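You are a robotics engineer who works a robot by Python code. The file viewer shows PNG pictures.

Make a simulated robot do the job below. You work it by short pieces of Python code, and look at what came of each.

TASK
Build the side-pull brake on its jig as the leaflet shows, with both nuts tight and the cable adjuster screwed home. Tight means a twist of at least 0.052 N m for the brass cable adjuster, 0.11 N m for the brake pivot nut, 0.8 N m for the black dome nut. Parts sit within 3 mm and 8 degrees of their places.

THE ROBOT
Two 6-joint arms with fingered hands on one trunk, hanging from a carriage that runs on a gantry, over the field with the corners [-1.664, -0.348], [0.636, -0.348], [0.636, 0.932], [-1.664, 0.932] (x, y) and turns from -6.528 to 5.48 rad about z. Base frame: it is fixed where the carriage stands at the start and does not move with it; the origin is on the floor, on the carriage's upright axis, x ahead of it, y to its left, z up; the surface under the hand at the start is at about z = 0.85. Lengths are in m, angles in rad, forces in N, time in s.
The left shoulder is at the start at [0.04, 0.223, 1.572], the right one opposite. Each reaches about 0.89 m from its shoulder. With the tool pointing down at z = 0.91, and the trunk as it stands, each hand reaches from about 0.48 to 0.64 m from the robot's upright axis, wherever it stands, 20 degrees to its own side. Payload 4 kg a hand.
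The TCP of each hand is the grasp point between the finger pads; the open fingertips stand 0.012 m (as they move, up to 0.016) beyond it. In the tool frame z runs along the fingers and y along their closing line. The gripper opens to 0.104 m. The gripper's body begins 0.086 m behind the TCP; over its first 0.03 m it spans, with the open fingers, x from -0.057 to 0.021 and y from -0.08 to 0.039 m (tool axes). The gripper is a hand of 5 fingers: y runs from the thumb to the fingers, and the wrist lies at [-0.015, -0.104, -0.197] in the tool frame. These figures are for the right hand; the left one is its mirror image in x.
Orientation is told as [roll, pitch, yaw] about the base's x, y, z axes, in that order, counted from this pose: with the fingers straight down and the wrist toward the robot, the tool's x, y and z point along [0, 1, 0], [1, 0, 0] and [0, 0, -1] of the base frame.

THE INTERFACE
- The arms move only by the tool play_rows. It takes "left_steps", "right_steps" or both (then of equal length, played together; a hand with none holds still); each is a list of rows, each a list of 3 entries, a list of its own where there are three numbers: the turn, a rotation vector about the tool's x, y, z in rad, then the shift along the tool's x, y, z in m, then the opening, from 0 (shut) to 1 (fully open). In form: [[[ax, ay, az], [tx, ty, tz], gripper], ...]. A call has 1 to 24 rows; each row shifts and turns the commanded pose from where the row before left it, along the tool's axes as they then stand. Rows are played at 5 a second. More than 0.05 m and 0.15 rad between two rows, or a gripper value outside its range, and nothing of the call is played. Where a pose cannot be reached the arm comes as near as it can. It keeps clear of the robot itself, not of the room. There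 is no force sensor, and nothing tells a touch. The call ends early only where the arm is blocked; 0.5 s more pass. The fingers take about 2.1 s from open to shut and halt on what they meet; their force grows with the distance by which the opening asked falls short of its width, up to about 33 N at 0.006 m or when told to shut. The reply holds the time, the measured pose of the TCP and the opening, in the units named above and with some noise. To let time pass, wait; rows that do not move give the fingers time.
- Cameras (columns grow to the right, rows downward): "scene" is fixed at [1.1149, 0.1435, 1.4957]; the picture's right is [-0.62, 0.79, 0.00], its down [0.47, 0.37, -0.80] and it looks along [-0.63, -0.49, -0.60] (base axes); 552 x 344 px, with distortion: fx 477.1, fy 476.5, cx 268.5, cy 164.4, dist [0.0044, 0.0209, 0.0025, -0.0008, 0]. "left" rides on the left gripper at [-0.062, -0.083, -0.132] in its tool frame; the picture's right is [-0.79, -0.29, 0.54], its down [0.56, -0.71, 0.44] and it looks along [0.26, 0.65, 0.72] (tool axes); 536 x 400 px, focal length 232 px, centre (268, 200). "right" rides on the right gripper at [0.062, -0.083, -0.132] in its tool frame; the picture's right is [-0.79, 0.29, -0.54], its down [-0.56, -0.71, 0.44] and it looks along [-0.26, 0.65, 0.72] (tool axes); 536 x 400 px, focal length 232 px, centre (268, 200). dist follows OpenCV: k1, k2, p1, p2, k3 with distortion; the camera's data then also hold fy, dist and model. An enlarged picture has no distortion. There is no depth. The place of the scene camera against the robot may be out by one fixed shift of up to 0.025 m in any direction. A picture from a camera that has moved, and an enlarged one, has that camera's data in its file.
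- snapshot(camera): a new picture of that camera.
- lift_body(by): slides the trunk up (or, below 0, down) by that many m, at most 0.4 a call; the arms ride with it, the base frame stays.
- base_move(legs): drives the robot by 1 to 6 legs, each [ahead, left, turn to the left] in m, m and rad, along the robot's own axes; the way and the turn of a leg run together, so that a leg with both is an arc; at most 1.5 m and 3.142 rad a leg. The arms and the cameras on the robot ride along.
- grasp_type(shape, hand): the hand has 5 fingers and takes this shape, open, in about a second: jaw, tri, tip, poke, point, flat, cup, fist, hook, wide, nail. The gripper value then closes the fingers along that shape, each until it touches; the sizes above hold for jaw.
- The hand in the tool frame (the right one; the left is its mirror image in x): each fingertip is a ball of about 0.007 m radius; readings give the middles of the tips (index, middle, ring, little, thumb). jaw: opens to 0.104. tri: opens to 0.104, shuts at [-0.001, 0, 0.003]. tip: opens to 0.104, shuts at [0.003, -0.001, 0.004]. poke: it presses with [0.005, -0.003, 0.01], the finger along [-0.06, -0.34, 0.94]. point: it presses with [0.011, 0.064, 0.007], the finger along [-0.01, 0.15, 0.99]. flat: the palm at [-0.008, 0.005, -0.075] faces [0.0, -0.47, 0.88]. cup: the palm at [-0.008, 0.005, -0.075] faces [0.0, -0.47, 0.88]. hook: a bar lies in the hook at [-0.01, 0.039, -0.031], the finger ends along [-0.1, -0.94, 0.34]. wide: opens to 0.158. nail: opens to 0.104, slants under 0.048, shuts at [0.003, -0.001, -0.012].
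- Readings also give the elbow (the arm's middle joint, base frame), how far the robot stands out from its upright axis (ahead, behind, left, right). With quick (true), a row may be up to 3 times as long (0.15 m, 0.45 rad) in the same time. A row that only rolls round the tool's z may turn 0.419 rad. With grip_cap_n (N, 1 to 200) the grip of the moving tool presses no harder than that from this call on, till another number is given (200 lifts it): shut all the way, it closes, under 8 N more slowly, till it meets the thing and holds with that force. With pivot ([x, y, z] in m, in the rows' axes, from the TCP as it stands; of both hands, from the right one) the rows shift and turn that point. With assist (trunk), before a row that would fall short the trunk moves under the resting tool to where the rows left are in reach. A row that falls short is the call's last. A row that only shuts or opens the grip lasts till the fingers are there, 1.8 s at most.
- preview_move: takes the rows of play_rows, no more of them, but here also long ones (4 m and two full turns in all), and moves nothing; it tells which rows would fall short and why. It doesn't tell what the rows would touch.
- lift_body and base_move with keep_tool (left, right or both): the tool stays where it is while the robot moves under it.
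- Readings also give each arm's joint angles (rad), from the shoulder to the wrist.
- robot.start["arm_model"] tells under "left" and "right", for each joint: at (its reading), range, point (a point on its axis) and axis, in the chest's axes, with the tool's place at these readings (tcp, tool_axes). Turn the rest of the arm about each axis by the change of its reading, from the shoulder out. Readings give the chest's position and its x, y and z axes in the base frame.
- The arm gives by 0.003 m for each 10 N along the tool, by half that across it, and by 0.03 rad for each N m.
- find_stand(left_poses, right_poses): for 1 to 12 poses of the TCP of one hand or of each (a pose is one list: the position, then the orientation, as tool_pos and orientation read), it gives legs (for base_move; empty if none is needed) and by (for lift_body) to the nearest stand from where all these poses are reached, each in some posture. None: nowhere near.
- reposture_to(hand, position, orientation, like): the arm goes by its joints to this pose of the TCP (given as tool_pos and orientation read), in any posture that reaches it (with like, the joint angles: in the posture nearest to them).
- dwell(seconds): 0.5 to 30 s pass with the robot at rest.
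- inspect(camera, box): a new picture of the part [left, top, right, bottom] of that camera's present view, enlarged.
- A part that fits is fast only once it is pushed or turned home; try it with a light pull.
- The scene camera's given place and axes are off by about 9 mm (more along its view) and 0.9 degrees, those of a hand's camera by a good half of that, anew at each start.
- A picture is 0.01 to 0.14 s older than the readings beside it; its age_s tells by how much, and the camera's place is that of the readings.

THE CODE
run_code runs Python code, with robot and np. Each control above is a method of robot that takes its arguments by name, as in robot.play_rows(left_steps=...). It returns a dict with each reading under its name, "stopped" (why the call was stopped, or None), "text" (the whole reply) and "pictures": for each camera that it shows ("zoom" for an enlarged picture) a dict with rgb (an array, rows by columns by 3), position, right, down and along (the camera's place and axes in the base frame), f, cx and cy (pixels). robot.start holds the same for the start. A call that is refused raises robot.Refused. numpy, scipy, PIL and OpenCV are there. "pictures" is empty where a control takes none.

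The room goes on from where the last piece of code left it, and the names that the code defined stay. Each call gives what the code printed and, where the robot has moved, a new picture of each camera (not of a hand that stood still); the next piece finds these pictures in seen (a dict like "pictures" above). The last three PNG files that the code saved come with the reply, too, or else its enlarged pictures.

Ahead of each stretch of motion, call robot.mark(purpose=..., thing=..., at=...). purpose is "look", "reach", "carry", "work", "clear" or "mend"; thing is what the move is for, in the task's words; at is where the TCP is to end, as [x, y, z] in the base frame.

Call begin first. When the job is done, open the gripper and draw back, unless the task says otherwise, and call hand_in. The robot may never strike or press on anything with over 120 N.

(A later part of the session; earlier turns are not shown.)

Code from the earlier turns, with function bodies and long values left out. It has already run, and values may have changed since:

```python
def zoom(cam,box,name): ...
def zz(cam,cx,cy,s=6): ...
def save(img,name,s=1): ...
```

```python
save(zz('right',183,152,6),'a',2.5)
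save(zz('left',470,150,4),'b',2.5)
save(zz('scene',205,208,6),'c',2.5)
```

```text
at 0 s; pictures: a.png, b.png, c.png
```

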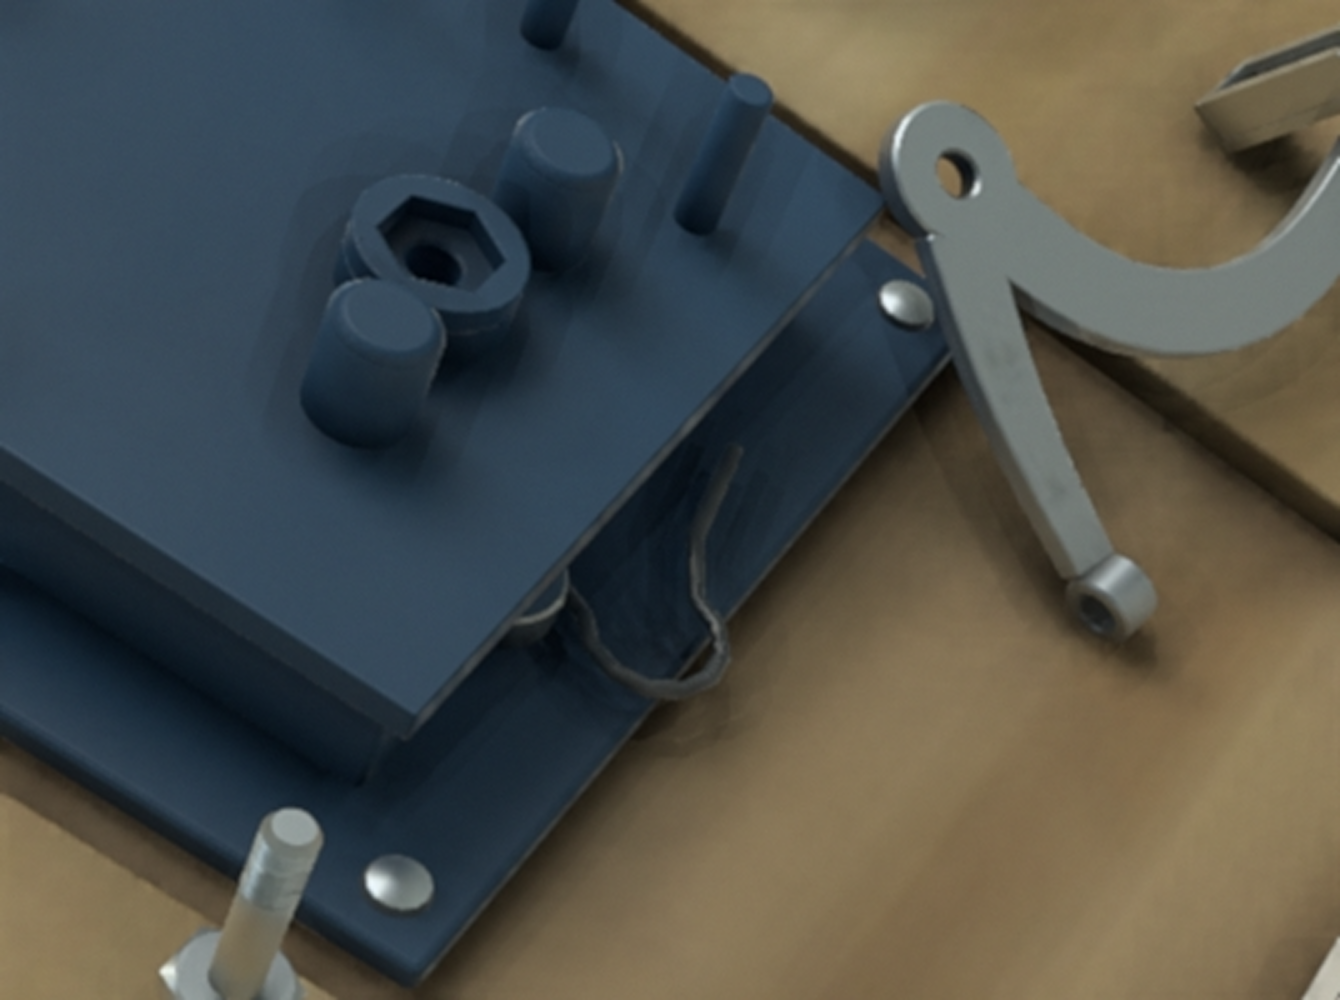

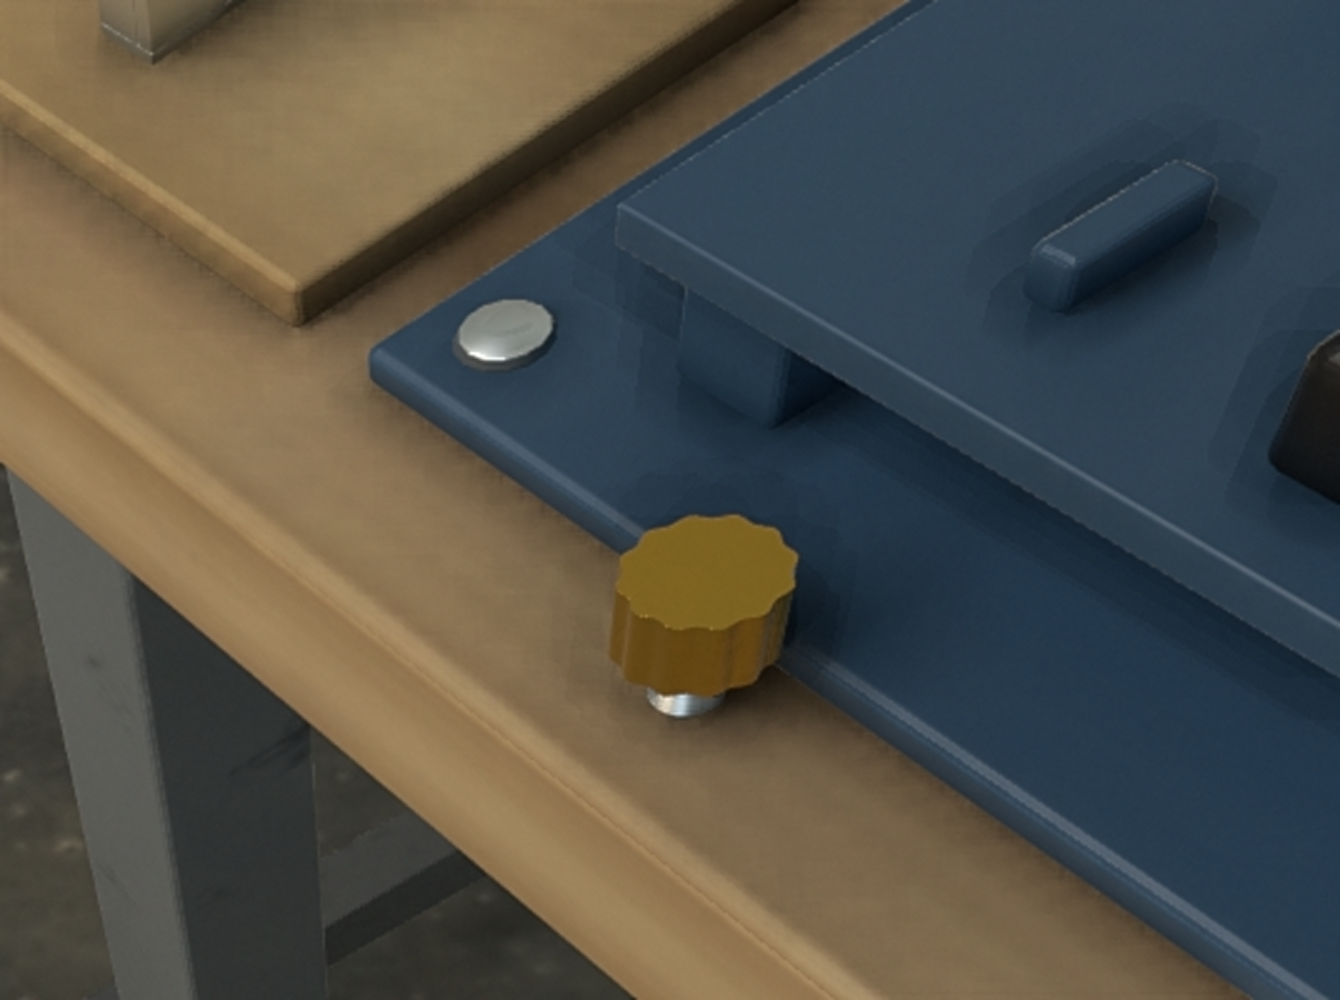

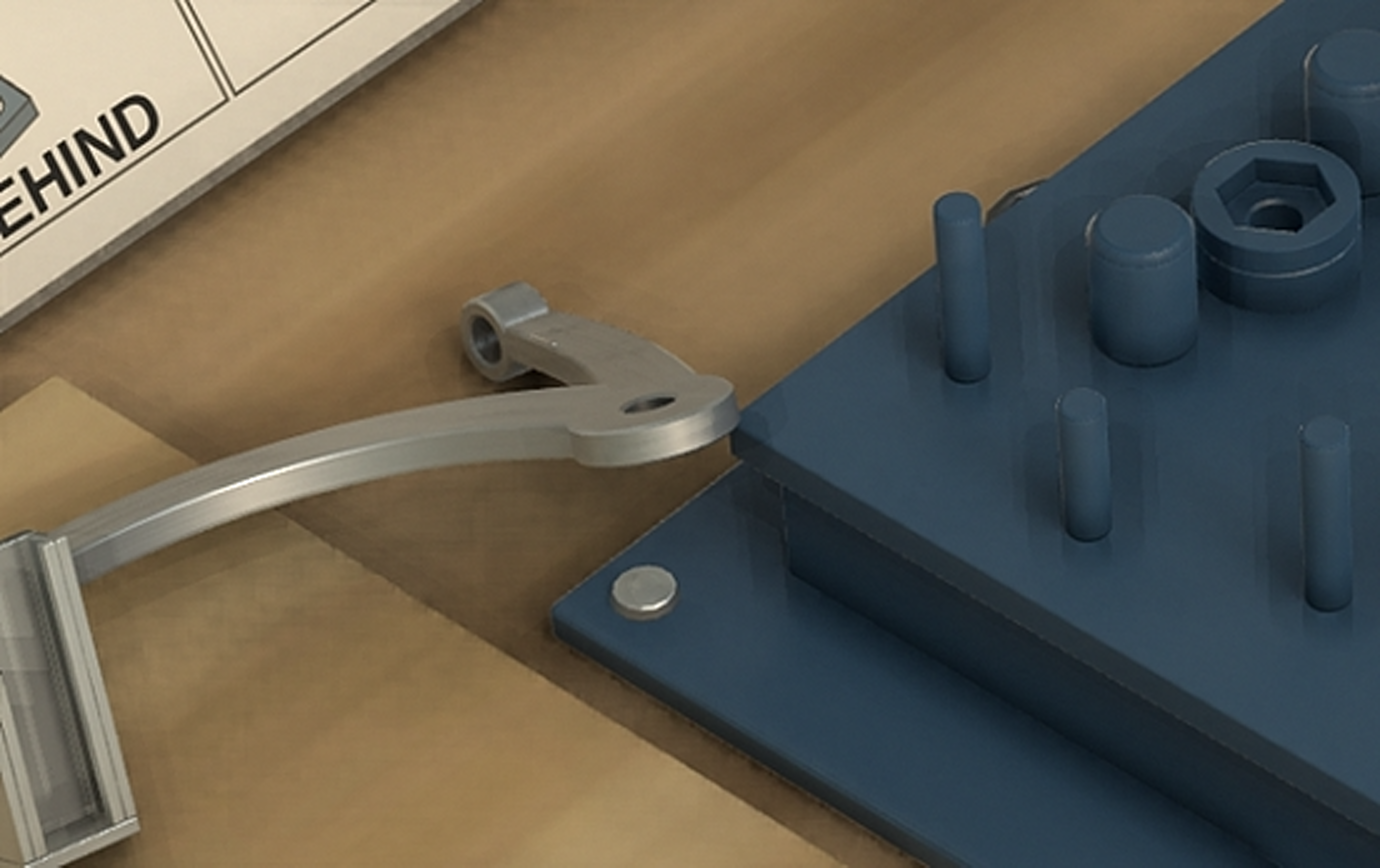

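```python
save(zz('left',470,70,3.5),'a',2.5)
save(zz('left',490,170,5),'b',2.5)
save(zz('scene',330,115,3.5),'c',2.5)
```

```text
at 0 s; pictures: a.png, b.png, c.png
```

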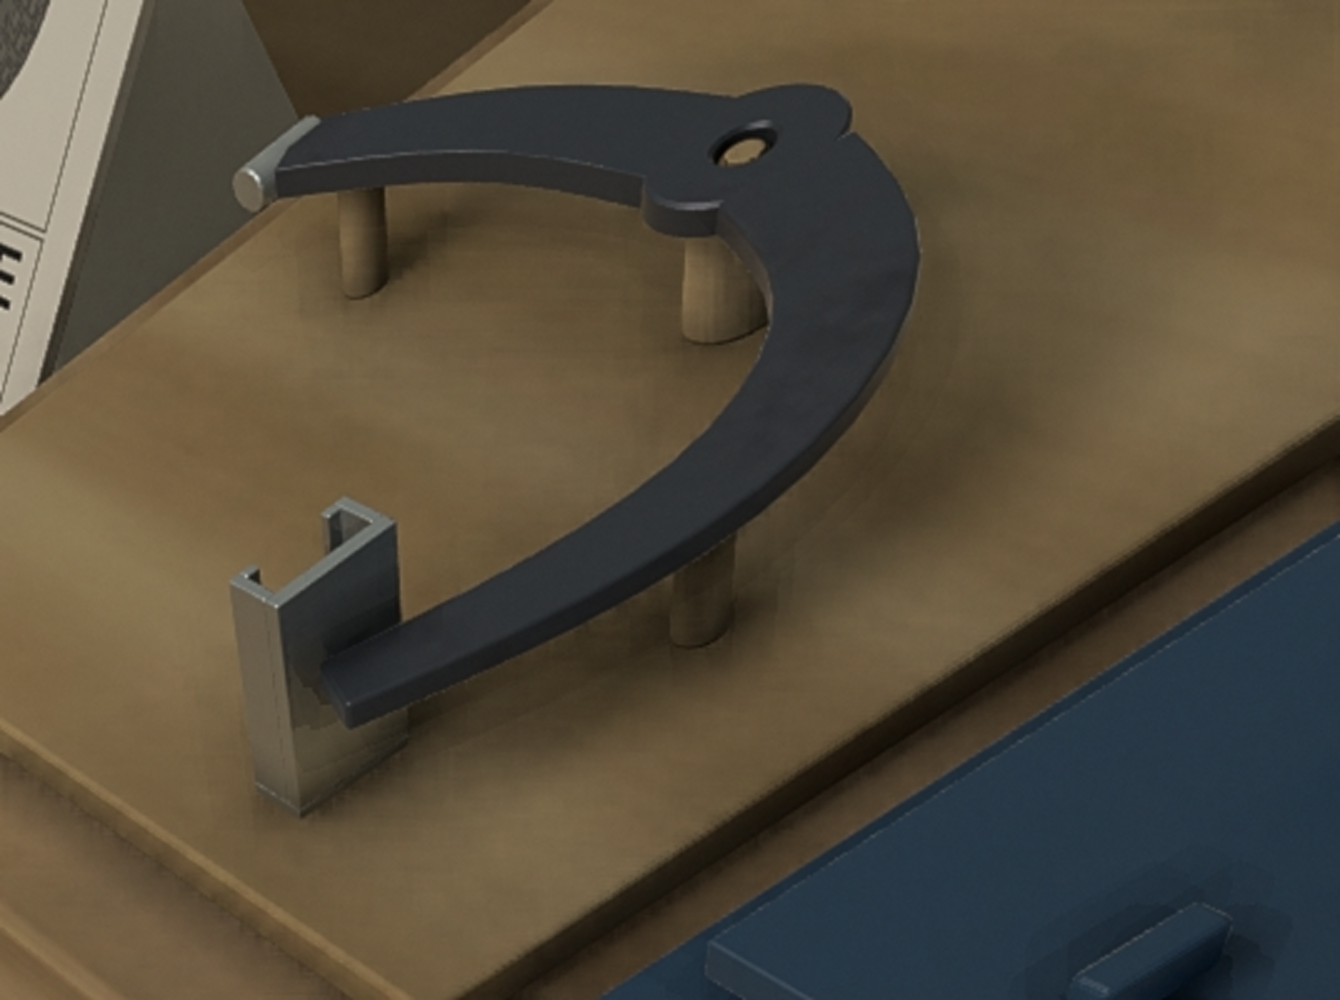

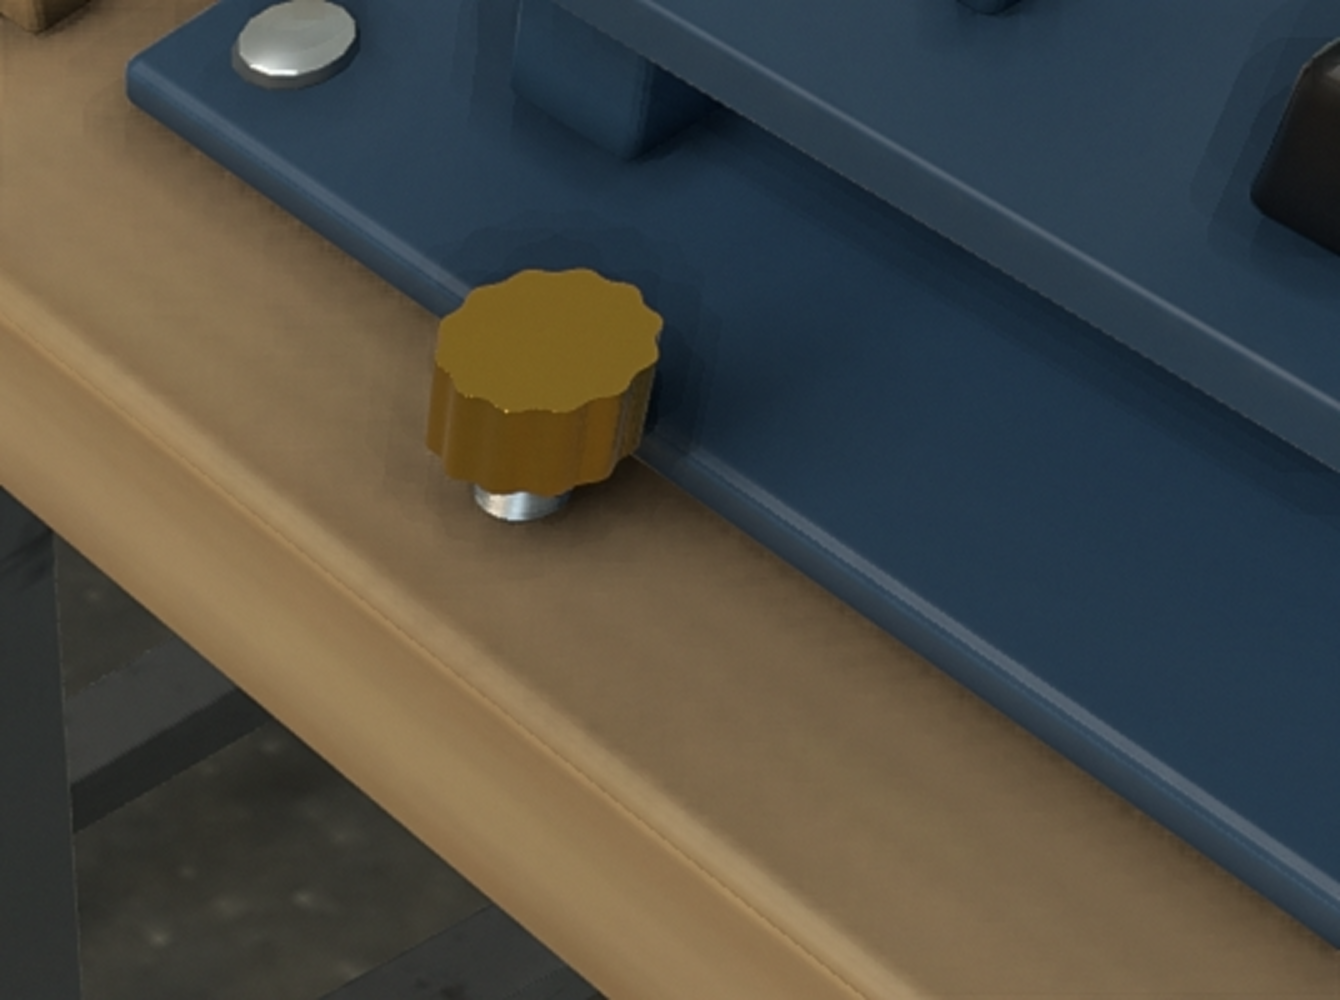

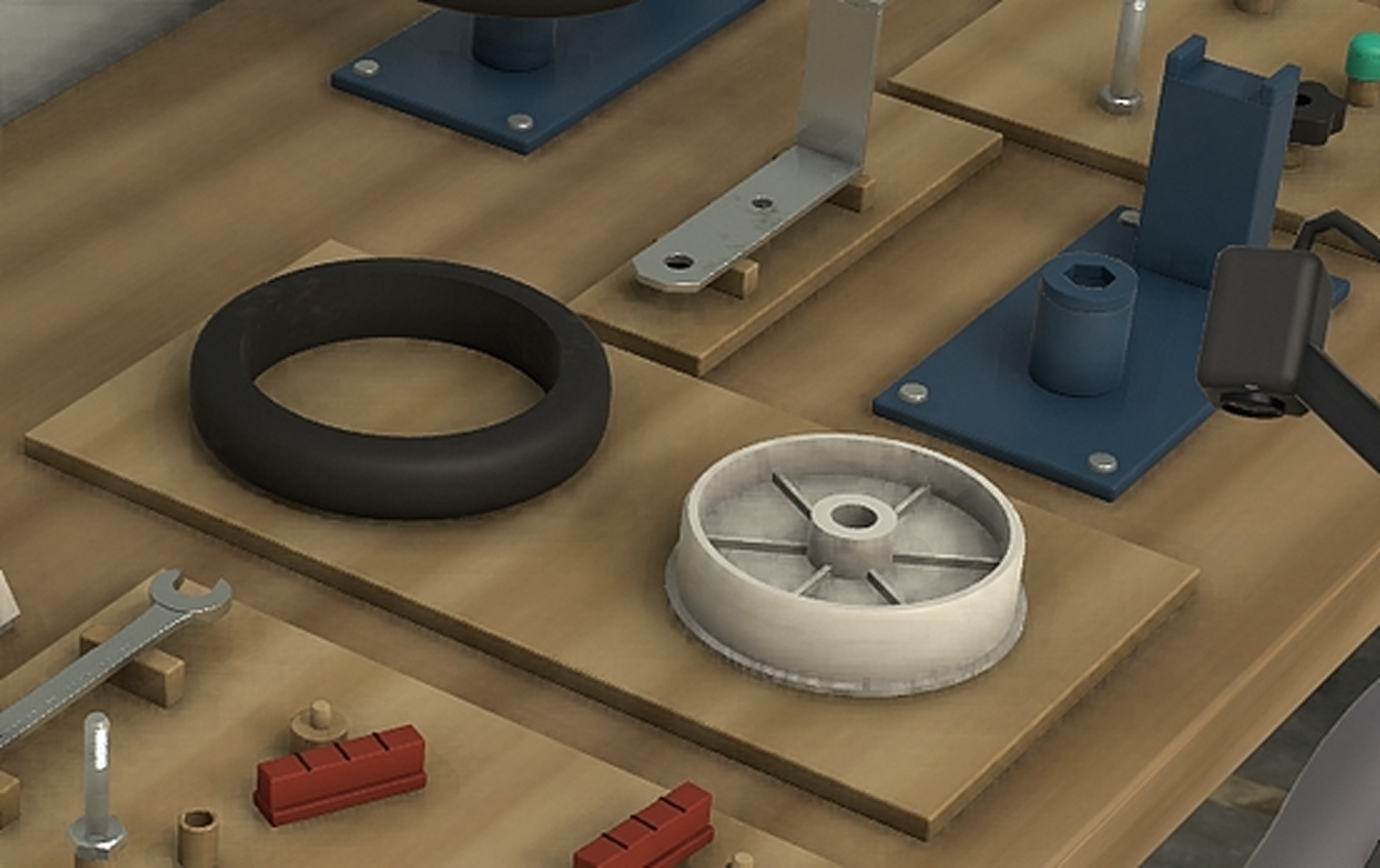

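```python
from scipy.spatial.transform import Rotation as Rot
np.set_printoptions(precision=4,suppress=True,linewidth=160)
def ray(p,u,v):
    x=(u-p['cx'])/p['f']; y=(v-p['cy'])/p.get('fy',p['f'])
    d=np.array(p['along'])+x*np.array(p['right'])+y*np.array(p['down'])
    return np.array(p['position']),d/np.linalg.norm(d)
def onz(p,u,v,z):
    o,d=ray(p,u,v); return o+d*(z-o[2])/d[2]
def proj(p,X):
    X=np.asarray(X,float)-p['position']
    zc=X@p['along']
    return np.stack([p['cx']+p['f']*(X@p['right'])/zc,p['cy']+p.get('fy',p['f'])*(X@p['down'])/zc],-1)
def tri(rays):
    A=np.zeros((3,3));b=np.zeros(3)
    for o,d in rays:
        M=np.eye(3)-np.outer(d,d);A+=M;b+=M@o
    X=np.linalg.solve(A,b)
    return X,[np.linalg.norm(np.cross(X-o,d)) for o,d in rays]
S1=zz('scene',255,215,4); S2=zz('scene',300,170,4); S3=zz('scene',180,255,3.5)
R1=zz('right',110,190,2.2); R2=zz('right',170,130,3.5); R3=zz('right',183,152,6)
L1=zz('left',470,150,4); L2=zz('left',470,70,3.5)
print({a:b for a,b in S1.items() if a!='rgb'})
def rr(p,u,v,s=2.5): return ray(p,(u+.5)/s-.5,(v+.5)/s-.5)
pts={'hexsock':[(S1,581,201),(R2,648,543)],
'rivFL':[(S1,718,803),(L1,506,328)],
'topFL':[(S1,746,667),(L1,620,206)],
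'topBL':[(S1,221,356),(R2,903,516)],
'topBR':[(S1,631,42),(R2,637,812)],
'topFR':[(S1,1146,301),(R2,39,432)],
'adjtop':[(S1,938,647),(L1,706,572),(R2,254,210)],
'rivFR':[(S1,1165,390),(R1,514,182)],
'rivBL':[(S1,160,465),(R2,921,575)],
'bolttop':[(S2,312,207),(R1,868,411)],
'nut':[(S2,1088,478),(R1,91,456)],
'dome':[(S2,838,462),(R1,374,463)],
'washer':[(S2,756,634),(R1,469,331)],
'darkhole':[(S3,725,375),(R2,952,235),(L2,745,143)],
'ring':[(S2,80,298),(R1,1015,586)],
}
for k,v in pts.items():
    print(k,*tri([rr(*a) for a in v]))
```

```text
{'position': array([1.1149, 0.1435, 1.4957]), 'right': array([-0.6161,  0.7876,  0.    ]), 'down': array([ 0.4701,  0.3677, -0.8024]), 'along': array([-0.632 , -0.4944, -0.5968]), 'f': 1909.1, 'cx': 329.7, 'cy': -29.2, 'age_s': 0.056}
hexsock [ 0.5943 -0.3155  0.9144] [np.float64(0.0055135326585903895), np.float64(0.005513532658590511)]
rivFL [ 0.6744 -0.2136  0.8745] [np.float64(0.012153081526954929), np.float64(0.01215308152695481)]
topFL [ 0.6644 -0.2156  0.8981] [np.float64(0.012127772939142292), np.float64(0.012127772939142132)]
topBL [ 0.6591 -0.3465  0.9023] [np.float64(0.0072210737899270905), np.float64(0.007221073789926996)]
topBR [ 0.5424 -0.3476  0.9054] [np.float64(0.004959829948477294), np.float64(0.004959829948477284)]
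topFR [ 0.5401 -0.2258  0.902 ] [np.float64(0.0026959114808725038), np.float64(0.0026959114808725237)]
adjtop [ 0.6315 -0.1992  0.8863] [np.float64(0.01227728650717379), np.float64(0.012220067836090007), np.float64(0.002588997434668868)]
rivFR [ 0.5356 -0.2228  0.8779] [np.float64(0.003165938096248665), np.float64(0.00316593809624872)]
rivBL [ 0.6701 -0.3542  0.8785] [np.float64(0.007176634860595397), np.float64(0.007176634860595383)]
bolttop [ 0.4931 -0.354   0.9458] [np.float64(0.00424649360477232), np.float64(0.004246493604772346)]
nut [ 0.4045 -0.2232  0.8857] [np.float64(0.00030510688354482723), np.float64(0.0003051068835447713)]
dome [ 0.4351 -0.264   0.8891] [np.float64(0.0014873690240302473), np.float64(0.0014873690240301389)]
washer [ 0.4839 -0.2499  0.8817] [np.float64(0.002350542131817286), np.float64(0.002350542131817274)]
darkhole [ 0.7615 -0.3018  0.8953] [np.float64(0.014203029820639725), np.float64(0.0036433309696579617), np.float64(0.01152292547070133)]
ring [ 0.499  -0.4116  0.9   ] [np.float64(0.005640832788852349), np.float64(0.005640832788852349)]
at 0 s; pictures: 028_zoom.png, 029_zoom.png, 030_zoom.png
```

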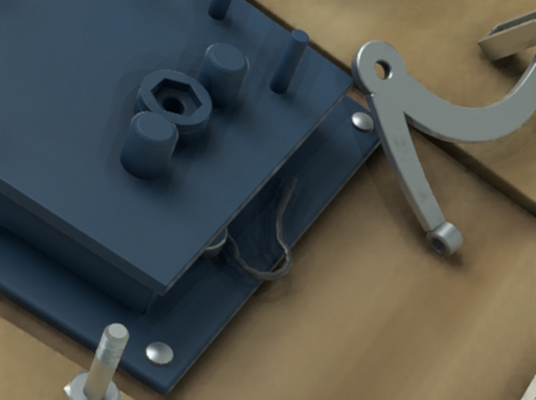

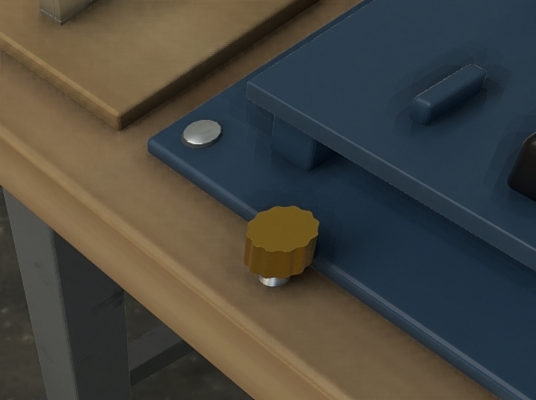

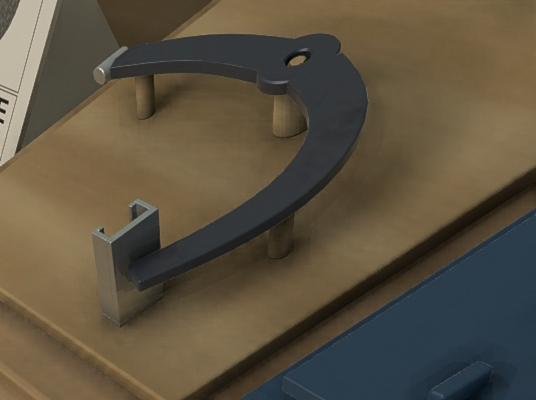

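```python
save(zz('right',100,300,2.5),'a',2)
save(zz('right',200,90,4),'b',2)
save(zz('scene',230,175,5),'c',2)
```

```text
at 0 s; pictures: a.png, b.png, c.png
```

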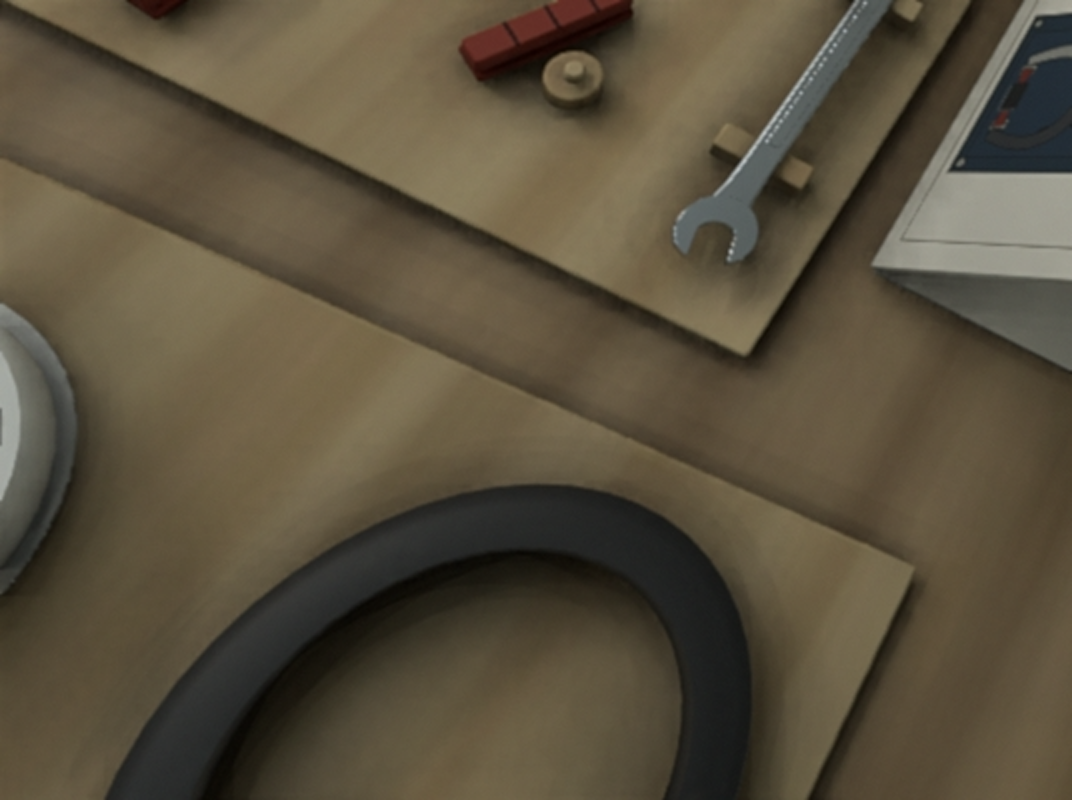

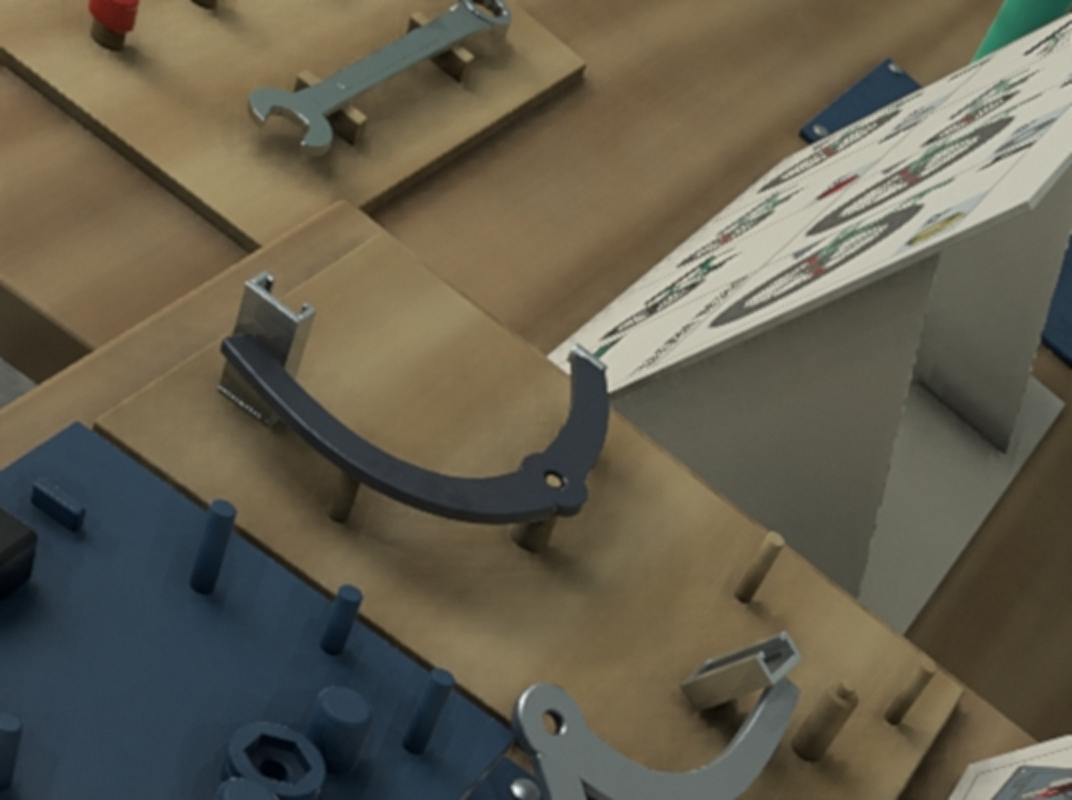

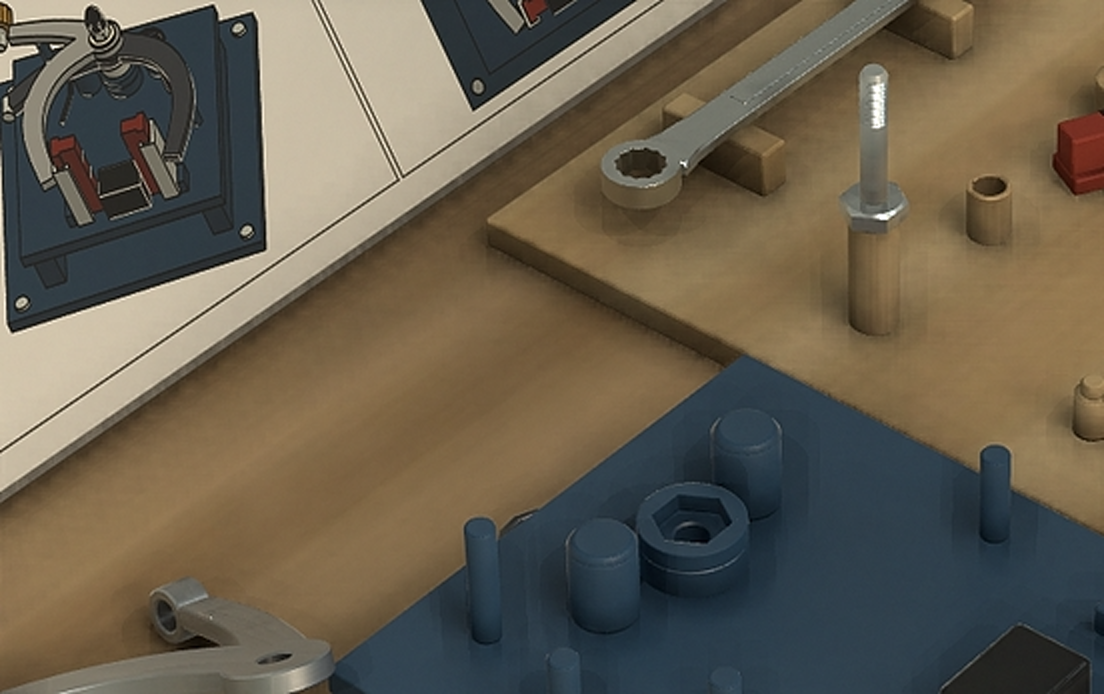

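```python
save(zz('scene',305,185,6),'a',2)
save(zz('right',70,165,6),'b',2)
save(zz('scene',110,260,2.5),'c',2)
```

```text
at 0 s; pictures: a.png, b.png, c.png
```

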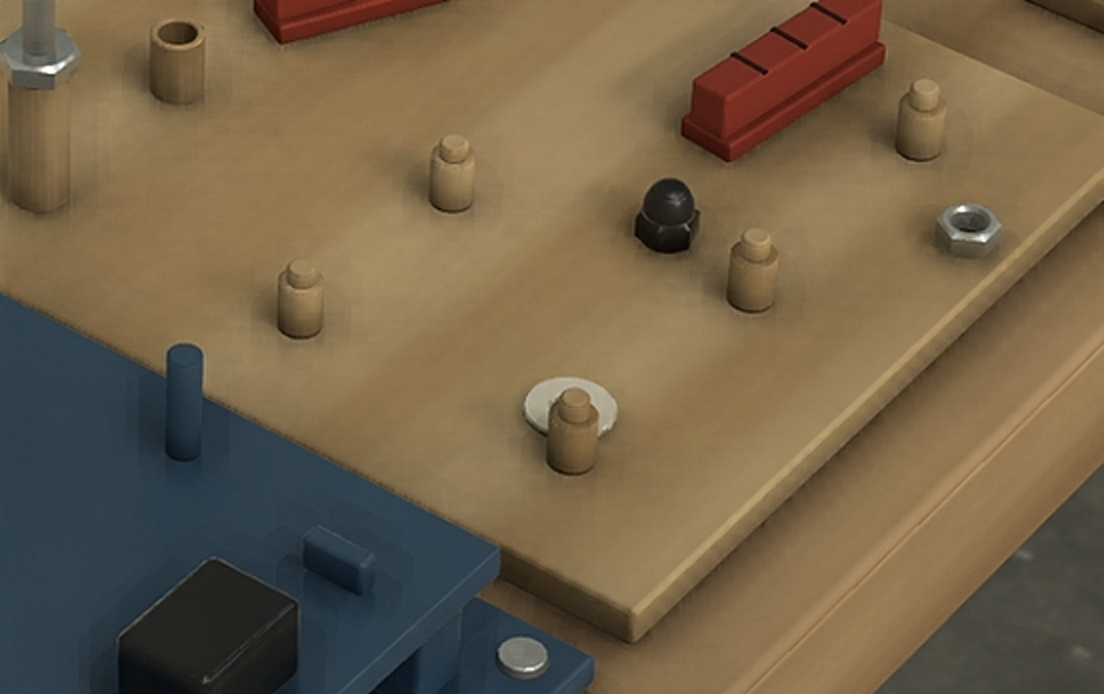

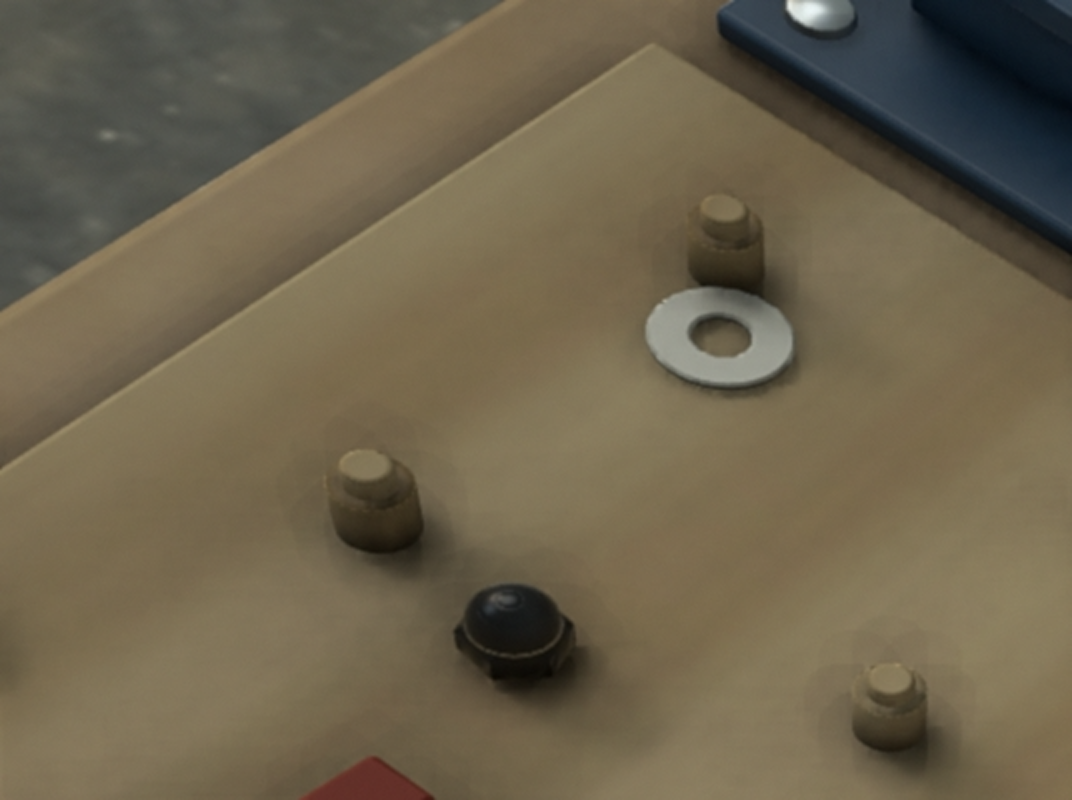

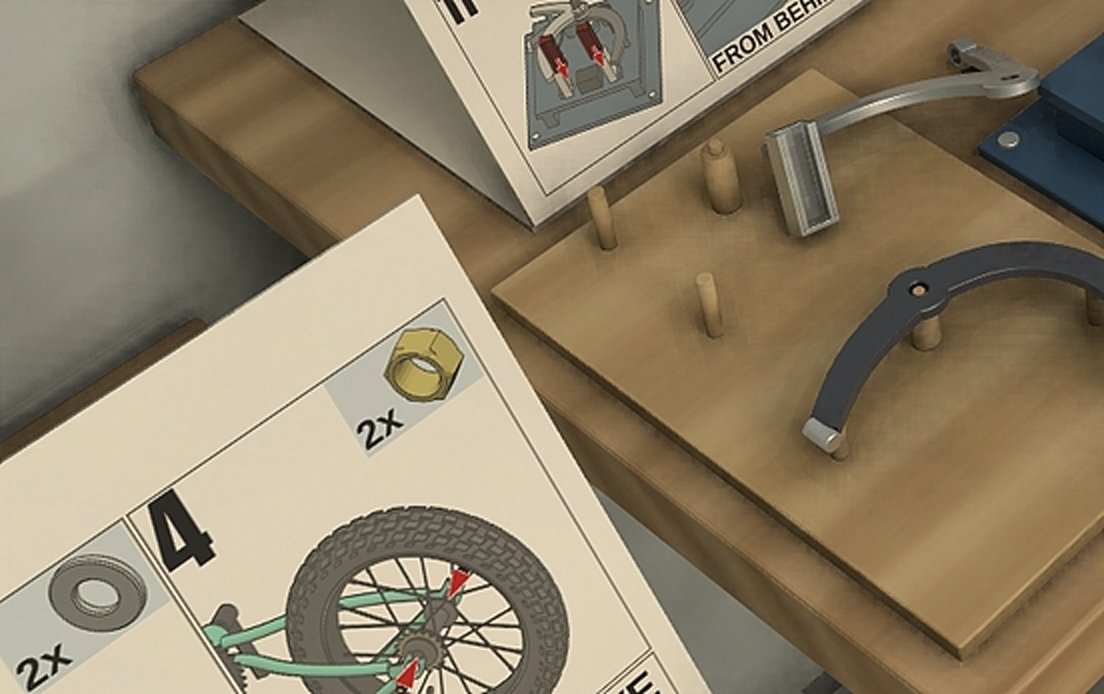

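```python
P=[];Q=[];O=[];J=[]
for i in range(12):
    r=robot.snapshot(camera='left')
    if i==0: print(r.keys()); print(r['text'])
    p=r['pictures']['left']
    P.append(np.r_[p['position'],p['along']])
    if 'left_tool_pos' in r: Q.append(np.r_[r['left_tool_pos'],r['left_orientation']])
P=np.array(P);print(P); print(np.array(Q))
```

```text
dict_keys(['stopped', 'text', 'taken', 'pictures'])
taken
[[ 0.525  -0.0752  1.113   0.6474  0.2564 -0.7177]
 [ 0.525  -0.0752  1.113   0.6474  0.2564 -0.7177]
 [ 0.525  -0.0752  1.113   0.6474  0.2564 -0.7177]
 [ 0.525  -0.0752  1.113   0.6474  0.2564 -0.7177]
 [ 0.525  -0.0752  1.113   0.6474  0.2564 -0.7177]
 [ 0.525  -0.0752  1.113   0.6474  0.2564 -0.7177]
 [ 0.525  -0.0752  1.113   0.6474  0.2564 -0.7177]
 [ 0.525  -0.0752  1.113   0.6474  0.2564 -0.7177]
 [ 0.525  -0.0752  1.113   0.6474  0.2564 -0.7177]
 [ 0.525  -0.0752  1.113   0.6474  0.2564 -0.7177]
 [ 0.525  -0.0752  1.113   0.6474  0.2564 -0.7177]
 [ 0.525  -0.0752  1.113   0.6474  0.2564 -0.7177]]
[]
at 0 s; pictures: none, as the robot has not moved
```

```python
lib = r'''
import numpy as np, cv2
from PIL import Image
from scipy.spatial.transform import Rotation as Rot
from scipy.optimize import least_squares
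R0=np.array([[0,1,0],[1,0,0],[0,0,-1.]])  # columns: tool x,y,z in base
def rpy2R(o): return Rot.from_euler('xyz',o).as_matrix()@R0
def R2rpy(R): return Rot.from_matrix(R@R0.T).as_euler('xyz')
def Rz(a): return Rot.from_rotvec([0,0,a]).as_matrix()
def Rx(a): return Rot.from_rotvec([a,0,0]).as_matrix()
def Ry(a): return Rot.from_rotvec([0,a,0]).as_matrix()
def Rv(v): return Rot.from_rotvec(v).as_matrix()
def rv(R): return Rot.from_matrix(R).as_rotvec()
def unit(v): v=np.asarray(v,float); return v/np.linalg.norm(v)
def rod(a,t):
    K=np.array([[0,-a[2],a[1]],[a[2],0,-a[0]],[-a[1],a[0],0]])
    return np.eye(3)+np.sin(t)*K+(1-np.cos(t))*K@K
JI=[0,1,3,4,5,6]
class Arm:
    def __init__(s,m):
        s.at=np.array(m['at'])[JI]; s.rng=np.array(m['range'])[JI]
        s.pt=np.array(m['point'])[JI]; s.ax=np.array([unit(m['axis'][i]) for i in JI])
        s.tcp=np.array(m['tcp']); s.R=Rot.from_matrix(np.array(m['tool_axes']).T).as_matrix()
    def fk(s,q,full=False):
        R=np.eye(3);t=np.zeros(3);P=[];A=[]
        for i in range(6):
            P.append(R@s.pt[i]+t);A.append(R@s.ax[i])
            Ri=rod(s.ax[i],q[i]-s.at[i])
            t=R@(s.pt[i]-Ri@s.pt[i])+t; R=R@Ri
        p=R@s.tcp+t
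        if full: return p,R@s.R,np.array(P),np.array(A)
        return p,R@s.R
    def ik(s,p,R,q0,it=60,lim=True):
        q=np.array(q0,float)
        for k in range(it):
            pp,RR,P,A=s.fk(q,True)
            e=np.r_[p-pp,0.3*rv(R@RR.T)]
            if np.linalg.norm(e)<1e-5: break
            J=np.vstack([np.cross(A,pp-P).T,0.3*A.T])
            dq=J.T@np.linalg.solve(J@J.T+1e-5*np.eye(6),e)
            n=np.abs(dq).max()
            if n>0.3: dq*=0.3/n
            q=q+dq
            if lim: q=np.clip(q,s.rng[:,0],s.rng[:,1])
        return q,np.linalg.norm(e)
    def margin(s,q): return np.minimum(q-s.rng[:,0],s.rng[:,1]-q).min()
    def allik(s,p,R,n=30,seed=0):
        rs=np.random.RandomState(seed);out=[]
        for k in range(n):
            q,e=s.ik(p,R,rs.uniform(s.rng[:,0],s.rng[:,1]))
            if e<1e-4 and not any(np.abs(q-o).max()<0.02 for o in out): out.append(q)
        return out
def toch(st,p,R):
    # st = (x,y,heading,chest z)
    M=Rz(st[2]); return M.T@(np.asarray(p)-np.array([st[0],st[1],st[3]])),M.T@R
def fromch(st,p):
    return np.asarray(p)@Rz(st[2]).T+np.array([st[0],st[1],st[3]])
'''
open('lib.py','w').write(lib); exec(lib)
ARM={h:Arm(robot.start['arm_model'][h]) for h in ('left','right')}
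for h in ARM:
    q=np.array(robot.start[h+'_joint angles'])[JI]
    p,R,P,A=ARM[h].fk(q,True); print(h,p,R2rpy(R)); print(P)
    print(ARM[h].allik(p,R))
```

```text
left [ 0.6085 -0.0158 -0.5897] [-0.0002 -0.0003 -0.0014]
[[ 0.04    0.1524  0.    ]
 [ 0.04    0.223   0.    ]
 [ 0.2419  0.1285 -0.2638]
 [ 0.3247  0.1024 -0.3201]
 [ 0.504  -0.0007 -0.3925]
 [ 0.5371 -0.0007 -0.4364]]
[array([ 0.562, -0.278,  0.695,  2.681,  0.66 , -2.793])]
right [ 0.3707 -0.4745 -0.4438] [-0.0022  0.0014  0.0007]
[[ 0.04   -0.1523  0.    ]
 [ 0.04   -0.223   0.    ]
 [-0.0153 -0.5462 -0.1088]
 [ 0.0648 -0.5327 -0.1726]
 [ 0.2665 -0.4891 -0.2464]
 [ 0.2996 -0.4892 -0.2903]]
[array([-0.721,  1.22 ,  2.007,  0.38 , -0.541,  0.881]), array([-0.6678,  1.512 ,  1.7528, -2.2137,  0.3243, -2.5359]), array([-1.0055,  1.5665,  1.8728, -0.2597, -0.3128,  1.8123])]
at 0 s; pictures: none, as the robot has not moved
```

```python
lib2=r'''
CAL={c:np.zeros(6) for c in ('scene','left','right')}
PRI={'scene':np.r_[[0.011]*3,[0.014]*3],'left':np.r_[[0.006]*3,[0.0035]*3],'right':np.r_[[0.006]*3,[0.0035]*3]}
def camRt(p,cal=None):
    M=np.stack([p['right'],p['down'],p['along']],1)
    if '_M' not in p: p['_M']=Rot.from_matrix(M).as_matrix()
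    M=p['_M']
    c=(CAL if cal is None else cal)[p['cam']]
    return M@Rv(c[:3]),np.array(p['position'])+M@c[3:]
def ray(p,u,v,cal=None):
    M,o=camRt(p,cal)
    d=M@np.array([(u-p['cx'])/p['f'],(v-p['cy'])/p.get('fy',p['f']),1])
    return o,d/np.linalg.norm(d)
def onz(p,u,v,z):
    o,d=ray(p,u,v); return o+d*(z-o[2])/d[2]
def proj(p,X,cal=None):
    M,o=camRt(p,cal)
    Y=(np.asarray(X,float)-o)@M
    return np.stack([p['cx']+p['f']*Y[...,0]/Y[...,2],p['cy']+p.get('fy',p['f'])*Y[...,1]/Y[...,2]],-1)
def tri(rays):
    A=np.zeros((3,3));b=np.zeros(3)
    for o,d in rays:
        M=np.eye(3)-np.outer(d,d);A+=M;b+=M@o
    X=np.linalg.solve(A,b)
    return X,np.array([np.linalg.norm(np.cross(X-o,d)) for o,d in rays])
def zz(cam,cx,cy,s=6):
    W,H=(552,344) if cam=='scene' else (536,400)
    w,h=W/s,H/s
    l=min(max(cx-w/2,0),W-w); t=min(max(cy-h/2,0),H-h)
    p=dict(robot.inspect(camera=cam,box=[l,t,l+w,t+h])['pictures']['zoom']); p['cam']=cam
    return p
def snap(cam):
    p=dict(robot.snapshot(camera=cam)['pictures'][cam]); p['cam']=cam; return p
def up(p,s=2.5):
    q=dict(p); q['rgb']=cv2.resize(p['rgb'],None,fx=s,fy=s,interpolation=cv2.INTER_CUBIC)
    q['f']=p['f']*s; q['cx']=(p['cx']+.5)*s-.5; q['cy']=(p['cy']+.5)*s-.5
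    if 'fy' in p: q['fy']=p['fy']*s
    return q
def zat(cam,X,s=6,u=2):
    c=proj(snap(cam),X); return up(zz(cam,c[0],c[1],s),u)
def save(img,name,s=1):
    if isinstance(img,dict): img=img['rgb']
    if s!=1: img=cv2.resize(img,None,fx=s,fy=s,interpolation=cv2.INTER_CUBIC)
    Image.fromarray(img).save(name+'.png')
OBS=[]   # (name,pic,u,v)
PT={}
def obs(p,**kw):
    for k,(u,v) in kw.items(): OBS.append((k,p,u,v))
def bundle(extra=None,verbose=True,sig=0.0003):
    from collections import Counter
    cnt=Counter(o[0] for o in OBS)
    ob=[o for o in OBS if cnt[o[0]]>1]
    names=sorted({o[0] for o in ob}); ix={n:i for i,n in enumerate(names)}
    X0=np.array([tri([ray(p,u,v) for k,p,u,v in ob if k==n])[0] for n in names])
    cams=['scene','left','right']
    pics={}
    for k,p,u,v in ob: pics.setdefault(id(p),[p,[],[]]); pics[id(p)][1].append(ix[k]); pics[id(p)][2].append((u,v))
    def f(x,split=False):
        cal={c:x[6*i:6*i+6] for i,c in enumerate(cams)}; X=x[18:].reshape(-1,3)
        r=[];d=[]
        for p,ii,uv in pics.values():
            M,o=camRt(p,cal); Y=(X[ii]-o)@M; uv=np.array(uv,float)
            e=np.stack([Y[:,0]-Y[:,2]*(uv[:,0]-p['cx'])/p['f'],Y[:,1]-Y[:,2]*(uv[:,1]-p['cy'])/p.get('fy',p['f'])],1)
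            e=e*(Y[:,2]/np.linalg.norm(Y,axis=1))[:,None]**0.5
            r.append((e/(sig*np.maximum(1,Y[:,2:3]/0.4))).ravel()); d+= [(names[i],p['cam'],np.linalg.norm(a)) for i,a in zip(ii,e)]
        if split: return d
        r+= [cal[c]/PRI[c] for c in cams]
        if extra: r.append(np.array(extra(dict(zip(names,X)))))
        return np.concatenate(r)
    x0=np.r_[np.concatenate([CAL[c] for c in cams]),X0.ravel()]
    s=least_squares(f,x0,loss='soft_l1',f_scale=2.,x_scale=0.01)
    for i,c in enumerate(cams): CAL[c]=s.x[6*i:6*i+6]
    PT.update(dict(zip(names,s.x[18:].reshape(-1,3))))
    C=np.sqrt(np.diag(np.linalg.inv(s.jac.T@s.jac)))
    d=f(s.x,True)
    if verbose:
        for i,c in enumerate(cams): print(c,CAL[c],'+-',C[6*i:6*i+6])
        for i,n in enumerate(names): print(n,PT[n],'+-',(C[18+3*i:21+3*i]*1000).round(1),[(c[0],round(e*1000,1)) for k,c,e in d if k==n])
    return d
'''
open('lib2.py','w').write(lib2); exec(lib2)
for p in (S1,S2,S3): p['cam']='scene'
for p in (R1,R2,R3): p['cam']='right'
for p in (L1,L2): p['cam']='left'
S1u,S2u,S3u,R1u,R2u,R3u,L1u,L2u=[up(p) for p in (S1,S2,S3,R1,R2,R3,L1,L2)]
obs(S1u,hexsock=(581,201),rivFL=(718,803),topFL=(746,667),topBL=(221,356),topBR=(631,42),topFR=(1146,301),adjtop=(938,647),rivFR=(1165,390),rivBL=(160,465),
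    pinA=(368,211),pinB=(452,342),pinC=(613,361),pinD=(883,139),postL=(490,225),postR=(636,115))
obs(R2u,topFR=(39,432),adjtop=(254,210),darkhole=(952,235),pinB=(728,362),pinC=(590,270),pinD=(353,503),topFL=(411,193) ) if False else None
obs(R2u,topFR=(39,432),adjtop=(254,210),darkhole=(952,235),pinB=(728,362),pinC=(590,270),pinD=(353,503),topFL=(432,175))
obs(R3u,hexsock=(438,245),topBL=(886,205),topBR=(410,712),pinA=(750,90),postL=(567,142),postR=(389,316),rivBL=(906,301),bolttop=(292,828))
obs(R1u,rivFR=(514,182),nut=(91,456),washer=(469,331),ring=(1015,586),peg1=(472,274),peg2=(308,391),peg3=(105,539),peg4=(658,389),peg5=(548,491),tube=(752,588),disc=(631,740),brdFL=(440,199))
obs(S2u,bolttop=(312,205),nut=(1088,478),washer=(756,634),ring=(80,298),peg1=(760,626),peg2=(910,492),peg3=(1051,369),peg4=(532,520),peg5=(658,414),tube=(428,322),disc=(567,193),brdFL=(809,808))
obs(L1u,rivFL=(506,328),topFL=(620,206),adjtop=(706,572),b2FR=(300,290))
obs(L2u,darkhole=(745,143))
obs(S3u,darkhole=(725,375),b2FR=(1340,490))
def ex(P):
    r=[]
    for g in (['topFL','topBL','topBR','topFR'],['rivFL','rivFR','rivBL'],['postL','postR'],['pinA','pinC'],['pinB','pinD'],['peg1','peg4','peg5'],['brdFL','b2FR']):
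        z=np.array([P[k][2] for k in g]); r+=list((z-z.mean())/0.0004)
    return r
_=bundle(ex)
```

```text
scene [-0.0105 -0.0031 -0.0083  0.0093  0.0142 -0.0025] +- [0.006  0.0047 0.0041 0.0054 0.0062 0.0086]
left [-0.0027 -0.0015 -0.0028  0.0014 -0.003   0.0003] +- [0.0052 0.0057 0.0052 0.003  0.003  0.003 ]
right [-0.0008  0.0012  0.0052 -0.0018  0.0002 -0.002 ] +- [0.0041 0.0039 0.0045 0.0031 0.0031 0.003 ]
adjtop [ 0.6386 -0.1933  0.8758] +- [3.5 3.  4.8] [('s', np.float64(0.6)), ('r', np.float64(0.2)), ('l', np.float64(0.0))]
b2FR [ 0.7002 -0.2013  0.8597] +- [4.  3.  4.9] [('l', np.float64(0.0)), ('s', np.float64(0.2))]
bolttop [ 0.502  -0.3452  0.9262] +- [2.9 3.  4.4] [('r', np.float64(0.1)), ('s', np.float64(0.3))]
brdFL [ 0.5263 -0.2012  0.8598] +- [3.  2.9 4.9] [('r', np.float64(0.0)), ('s', np.float64(0.2))]
darkhole [ 0.7694 -0.297   0.8861] +- [4.6 3.2 4.7] [('r', np.float64(0.2)), ('l', np.float64(0.1)), ('s', np.float64(0.3))]
disc [ 0.4081 -0.3481  0.8766] +- [2.8 3.1 5. ] [('r', np.float64(0.0)), ('s', np.float64(0.0))]
hexsock [ 0.6054 -0.305   0.8971] +- [3.4 3.  4.6] [('s', np.float64(0.0)), ('r', np.float64(0.0))]
nut [ 0.4103 -0.2101  0.8656] +- [2.8 2.9 4.9] [('r', np.float64(0.0)), ('s', np.float64(0.0))]
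peg1 [ 0.5023 -0.2305  0.8741] +- [2.9 2.9 4.8] [('r', np.float64(0.1)), ('s', np.float64(0.6))]
peg2 [ 0.4476 -0.2308  0.8747] +- [2.8 2.9 4.8] [('r', np.float64(0.0)), ('s', np.float64(0.0))]
peg3 [ 0.3928 -0.2311  0.8739] +- [2.8 2.9 4.9] [('r', np.float64(0.0)), ('s', np.float64(0.0))]
peg4 [ 0.5024 -0.2869  0.8738] +- [2.9 2.9 4.8] [('r', np.float64(0.0)), ('s', np.float64(0.3))]
peg5 [ 0.4573 -0.2877  0.8737] +- [2.8 2.9 4.8] [('r', np.float64(0.0)), ('s', np.float64(0.4))]
pinA [ 0.6455 -0.3216  0.9124] +- [3.7 3.1 4.4] [('s', np.float64(0.1)), ('r', np.float64(0.0))]
pinB [ 0.657  -0.2906  0.9057] +- [3.7 3.  4.5] [('s', np.float64(0.2)), ('r', np.float64(0.0))]
pinC [ 0.648  -0.2602  0.9123] +- [3.6 3.  4.4] [('s', np.float64(0.1)), ('r', np.float64(0.0))]
pinD [ 0.563  -0.2653  0.9056] +- [3.1 2.9 4.5] [('s', np.float64(0.2)), ('r', np.float64(0.0))]
postL [ 0.6269 -0.3084  0.9037] +- [3.5 3.  4.5] [('s', np.float64(0.1)), ('r', np.float64(0.0))]
postR [ 0.5856 -0.3089  0.9036] +- [3.3 3.  4.5] [('s', np.float64(0.7)), ('r', np.float64(0.1))]
ring [ 0.507  -0.405   0.8779] +- [3.  3.4 4.9] [('r', np.float64(0.0)), ('s', np.float64(0.2))]
rivBL [ 0.6814 -0.3452  0.8608] +- [4.  3.3 4.9] [('s', np.float64(0.1)), ('r', np.float64(0.0))]
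rivFL [ 0.681  -0.2094  0.8607] +- [3.9 3.  4.9] [('s', np.float64(0.1)), ('l', np.float64(0.0))]
rivFR [ 0.5453 -0.2094  0.8607] +- [3.1 2.9 4.9] [('s', np.float64(0.6)), ('r', np.float64(0.1))]
topBL [ 0.6707 -0.3383  0.8851] +- [3.9 3.2 4.7] [('s', np.float64(0.7)), ('r', np.float64(0.2))]
topBR [ 0.5514 -0.3381  0.8851] +- [3.1 3.1 4.7] [('s', np.float64(0.5)), ('r', np.float64(0.1))]
topFL [ 0.671  -0.2116  0.8849] +- [3.8 3.  4.7] [('s', np.float64(0.3)), ('r', np.float64(0.2)), ('l', np.float64(0.1))]
topFR [ 0.5506 -0.2126  0.8851] +- [3.1 2.9 4.7] [('s', np.float64(0.4)), ('r', np.float64(0.1))]
tube [ 0.4628 -0.3447  0.874 ] +- [2.9 3.1 4.9] [('r', np.float64(0.0)), ('s', np.float64(0.0))]
washer [ 0.4923 -0.2373  0.8626] +- [2.9 2.9 4.9] [('r', np.float64(0.0)), ('s', np.float64(0.1))]
at 0 s; pictures: none, as the robot has not moved
```

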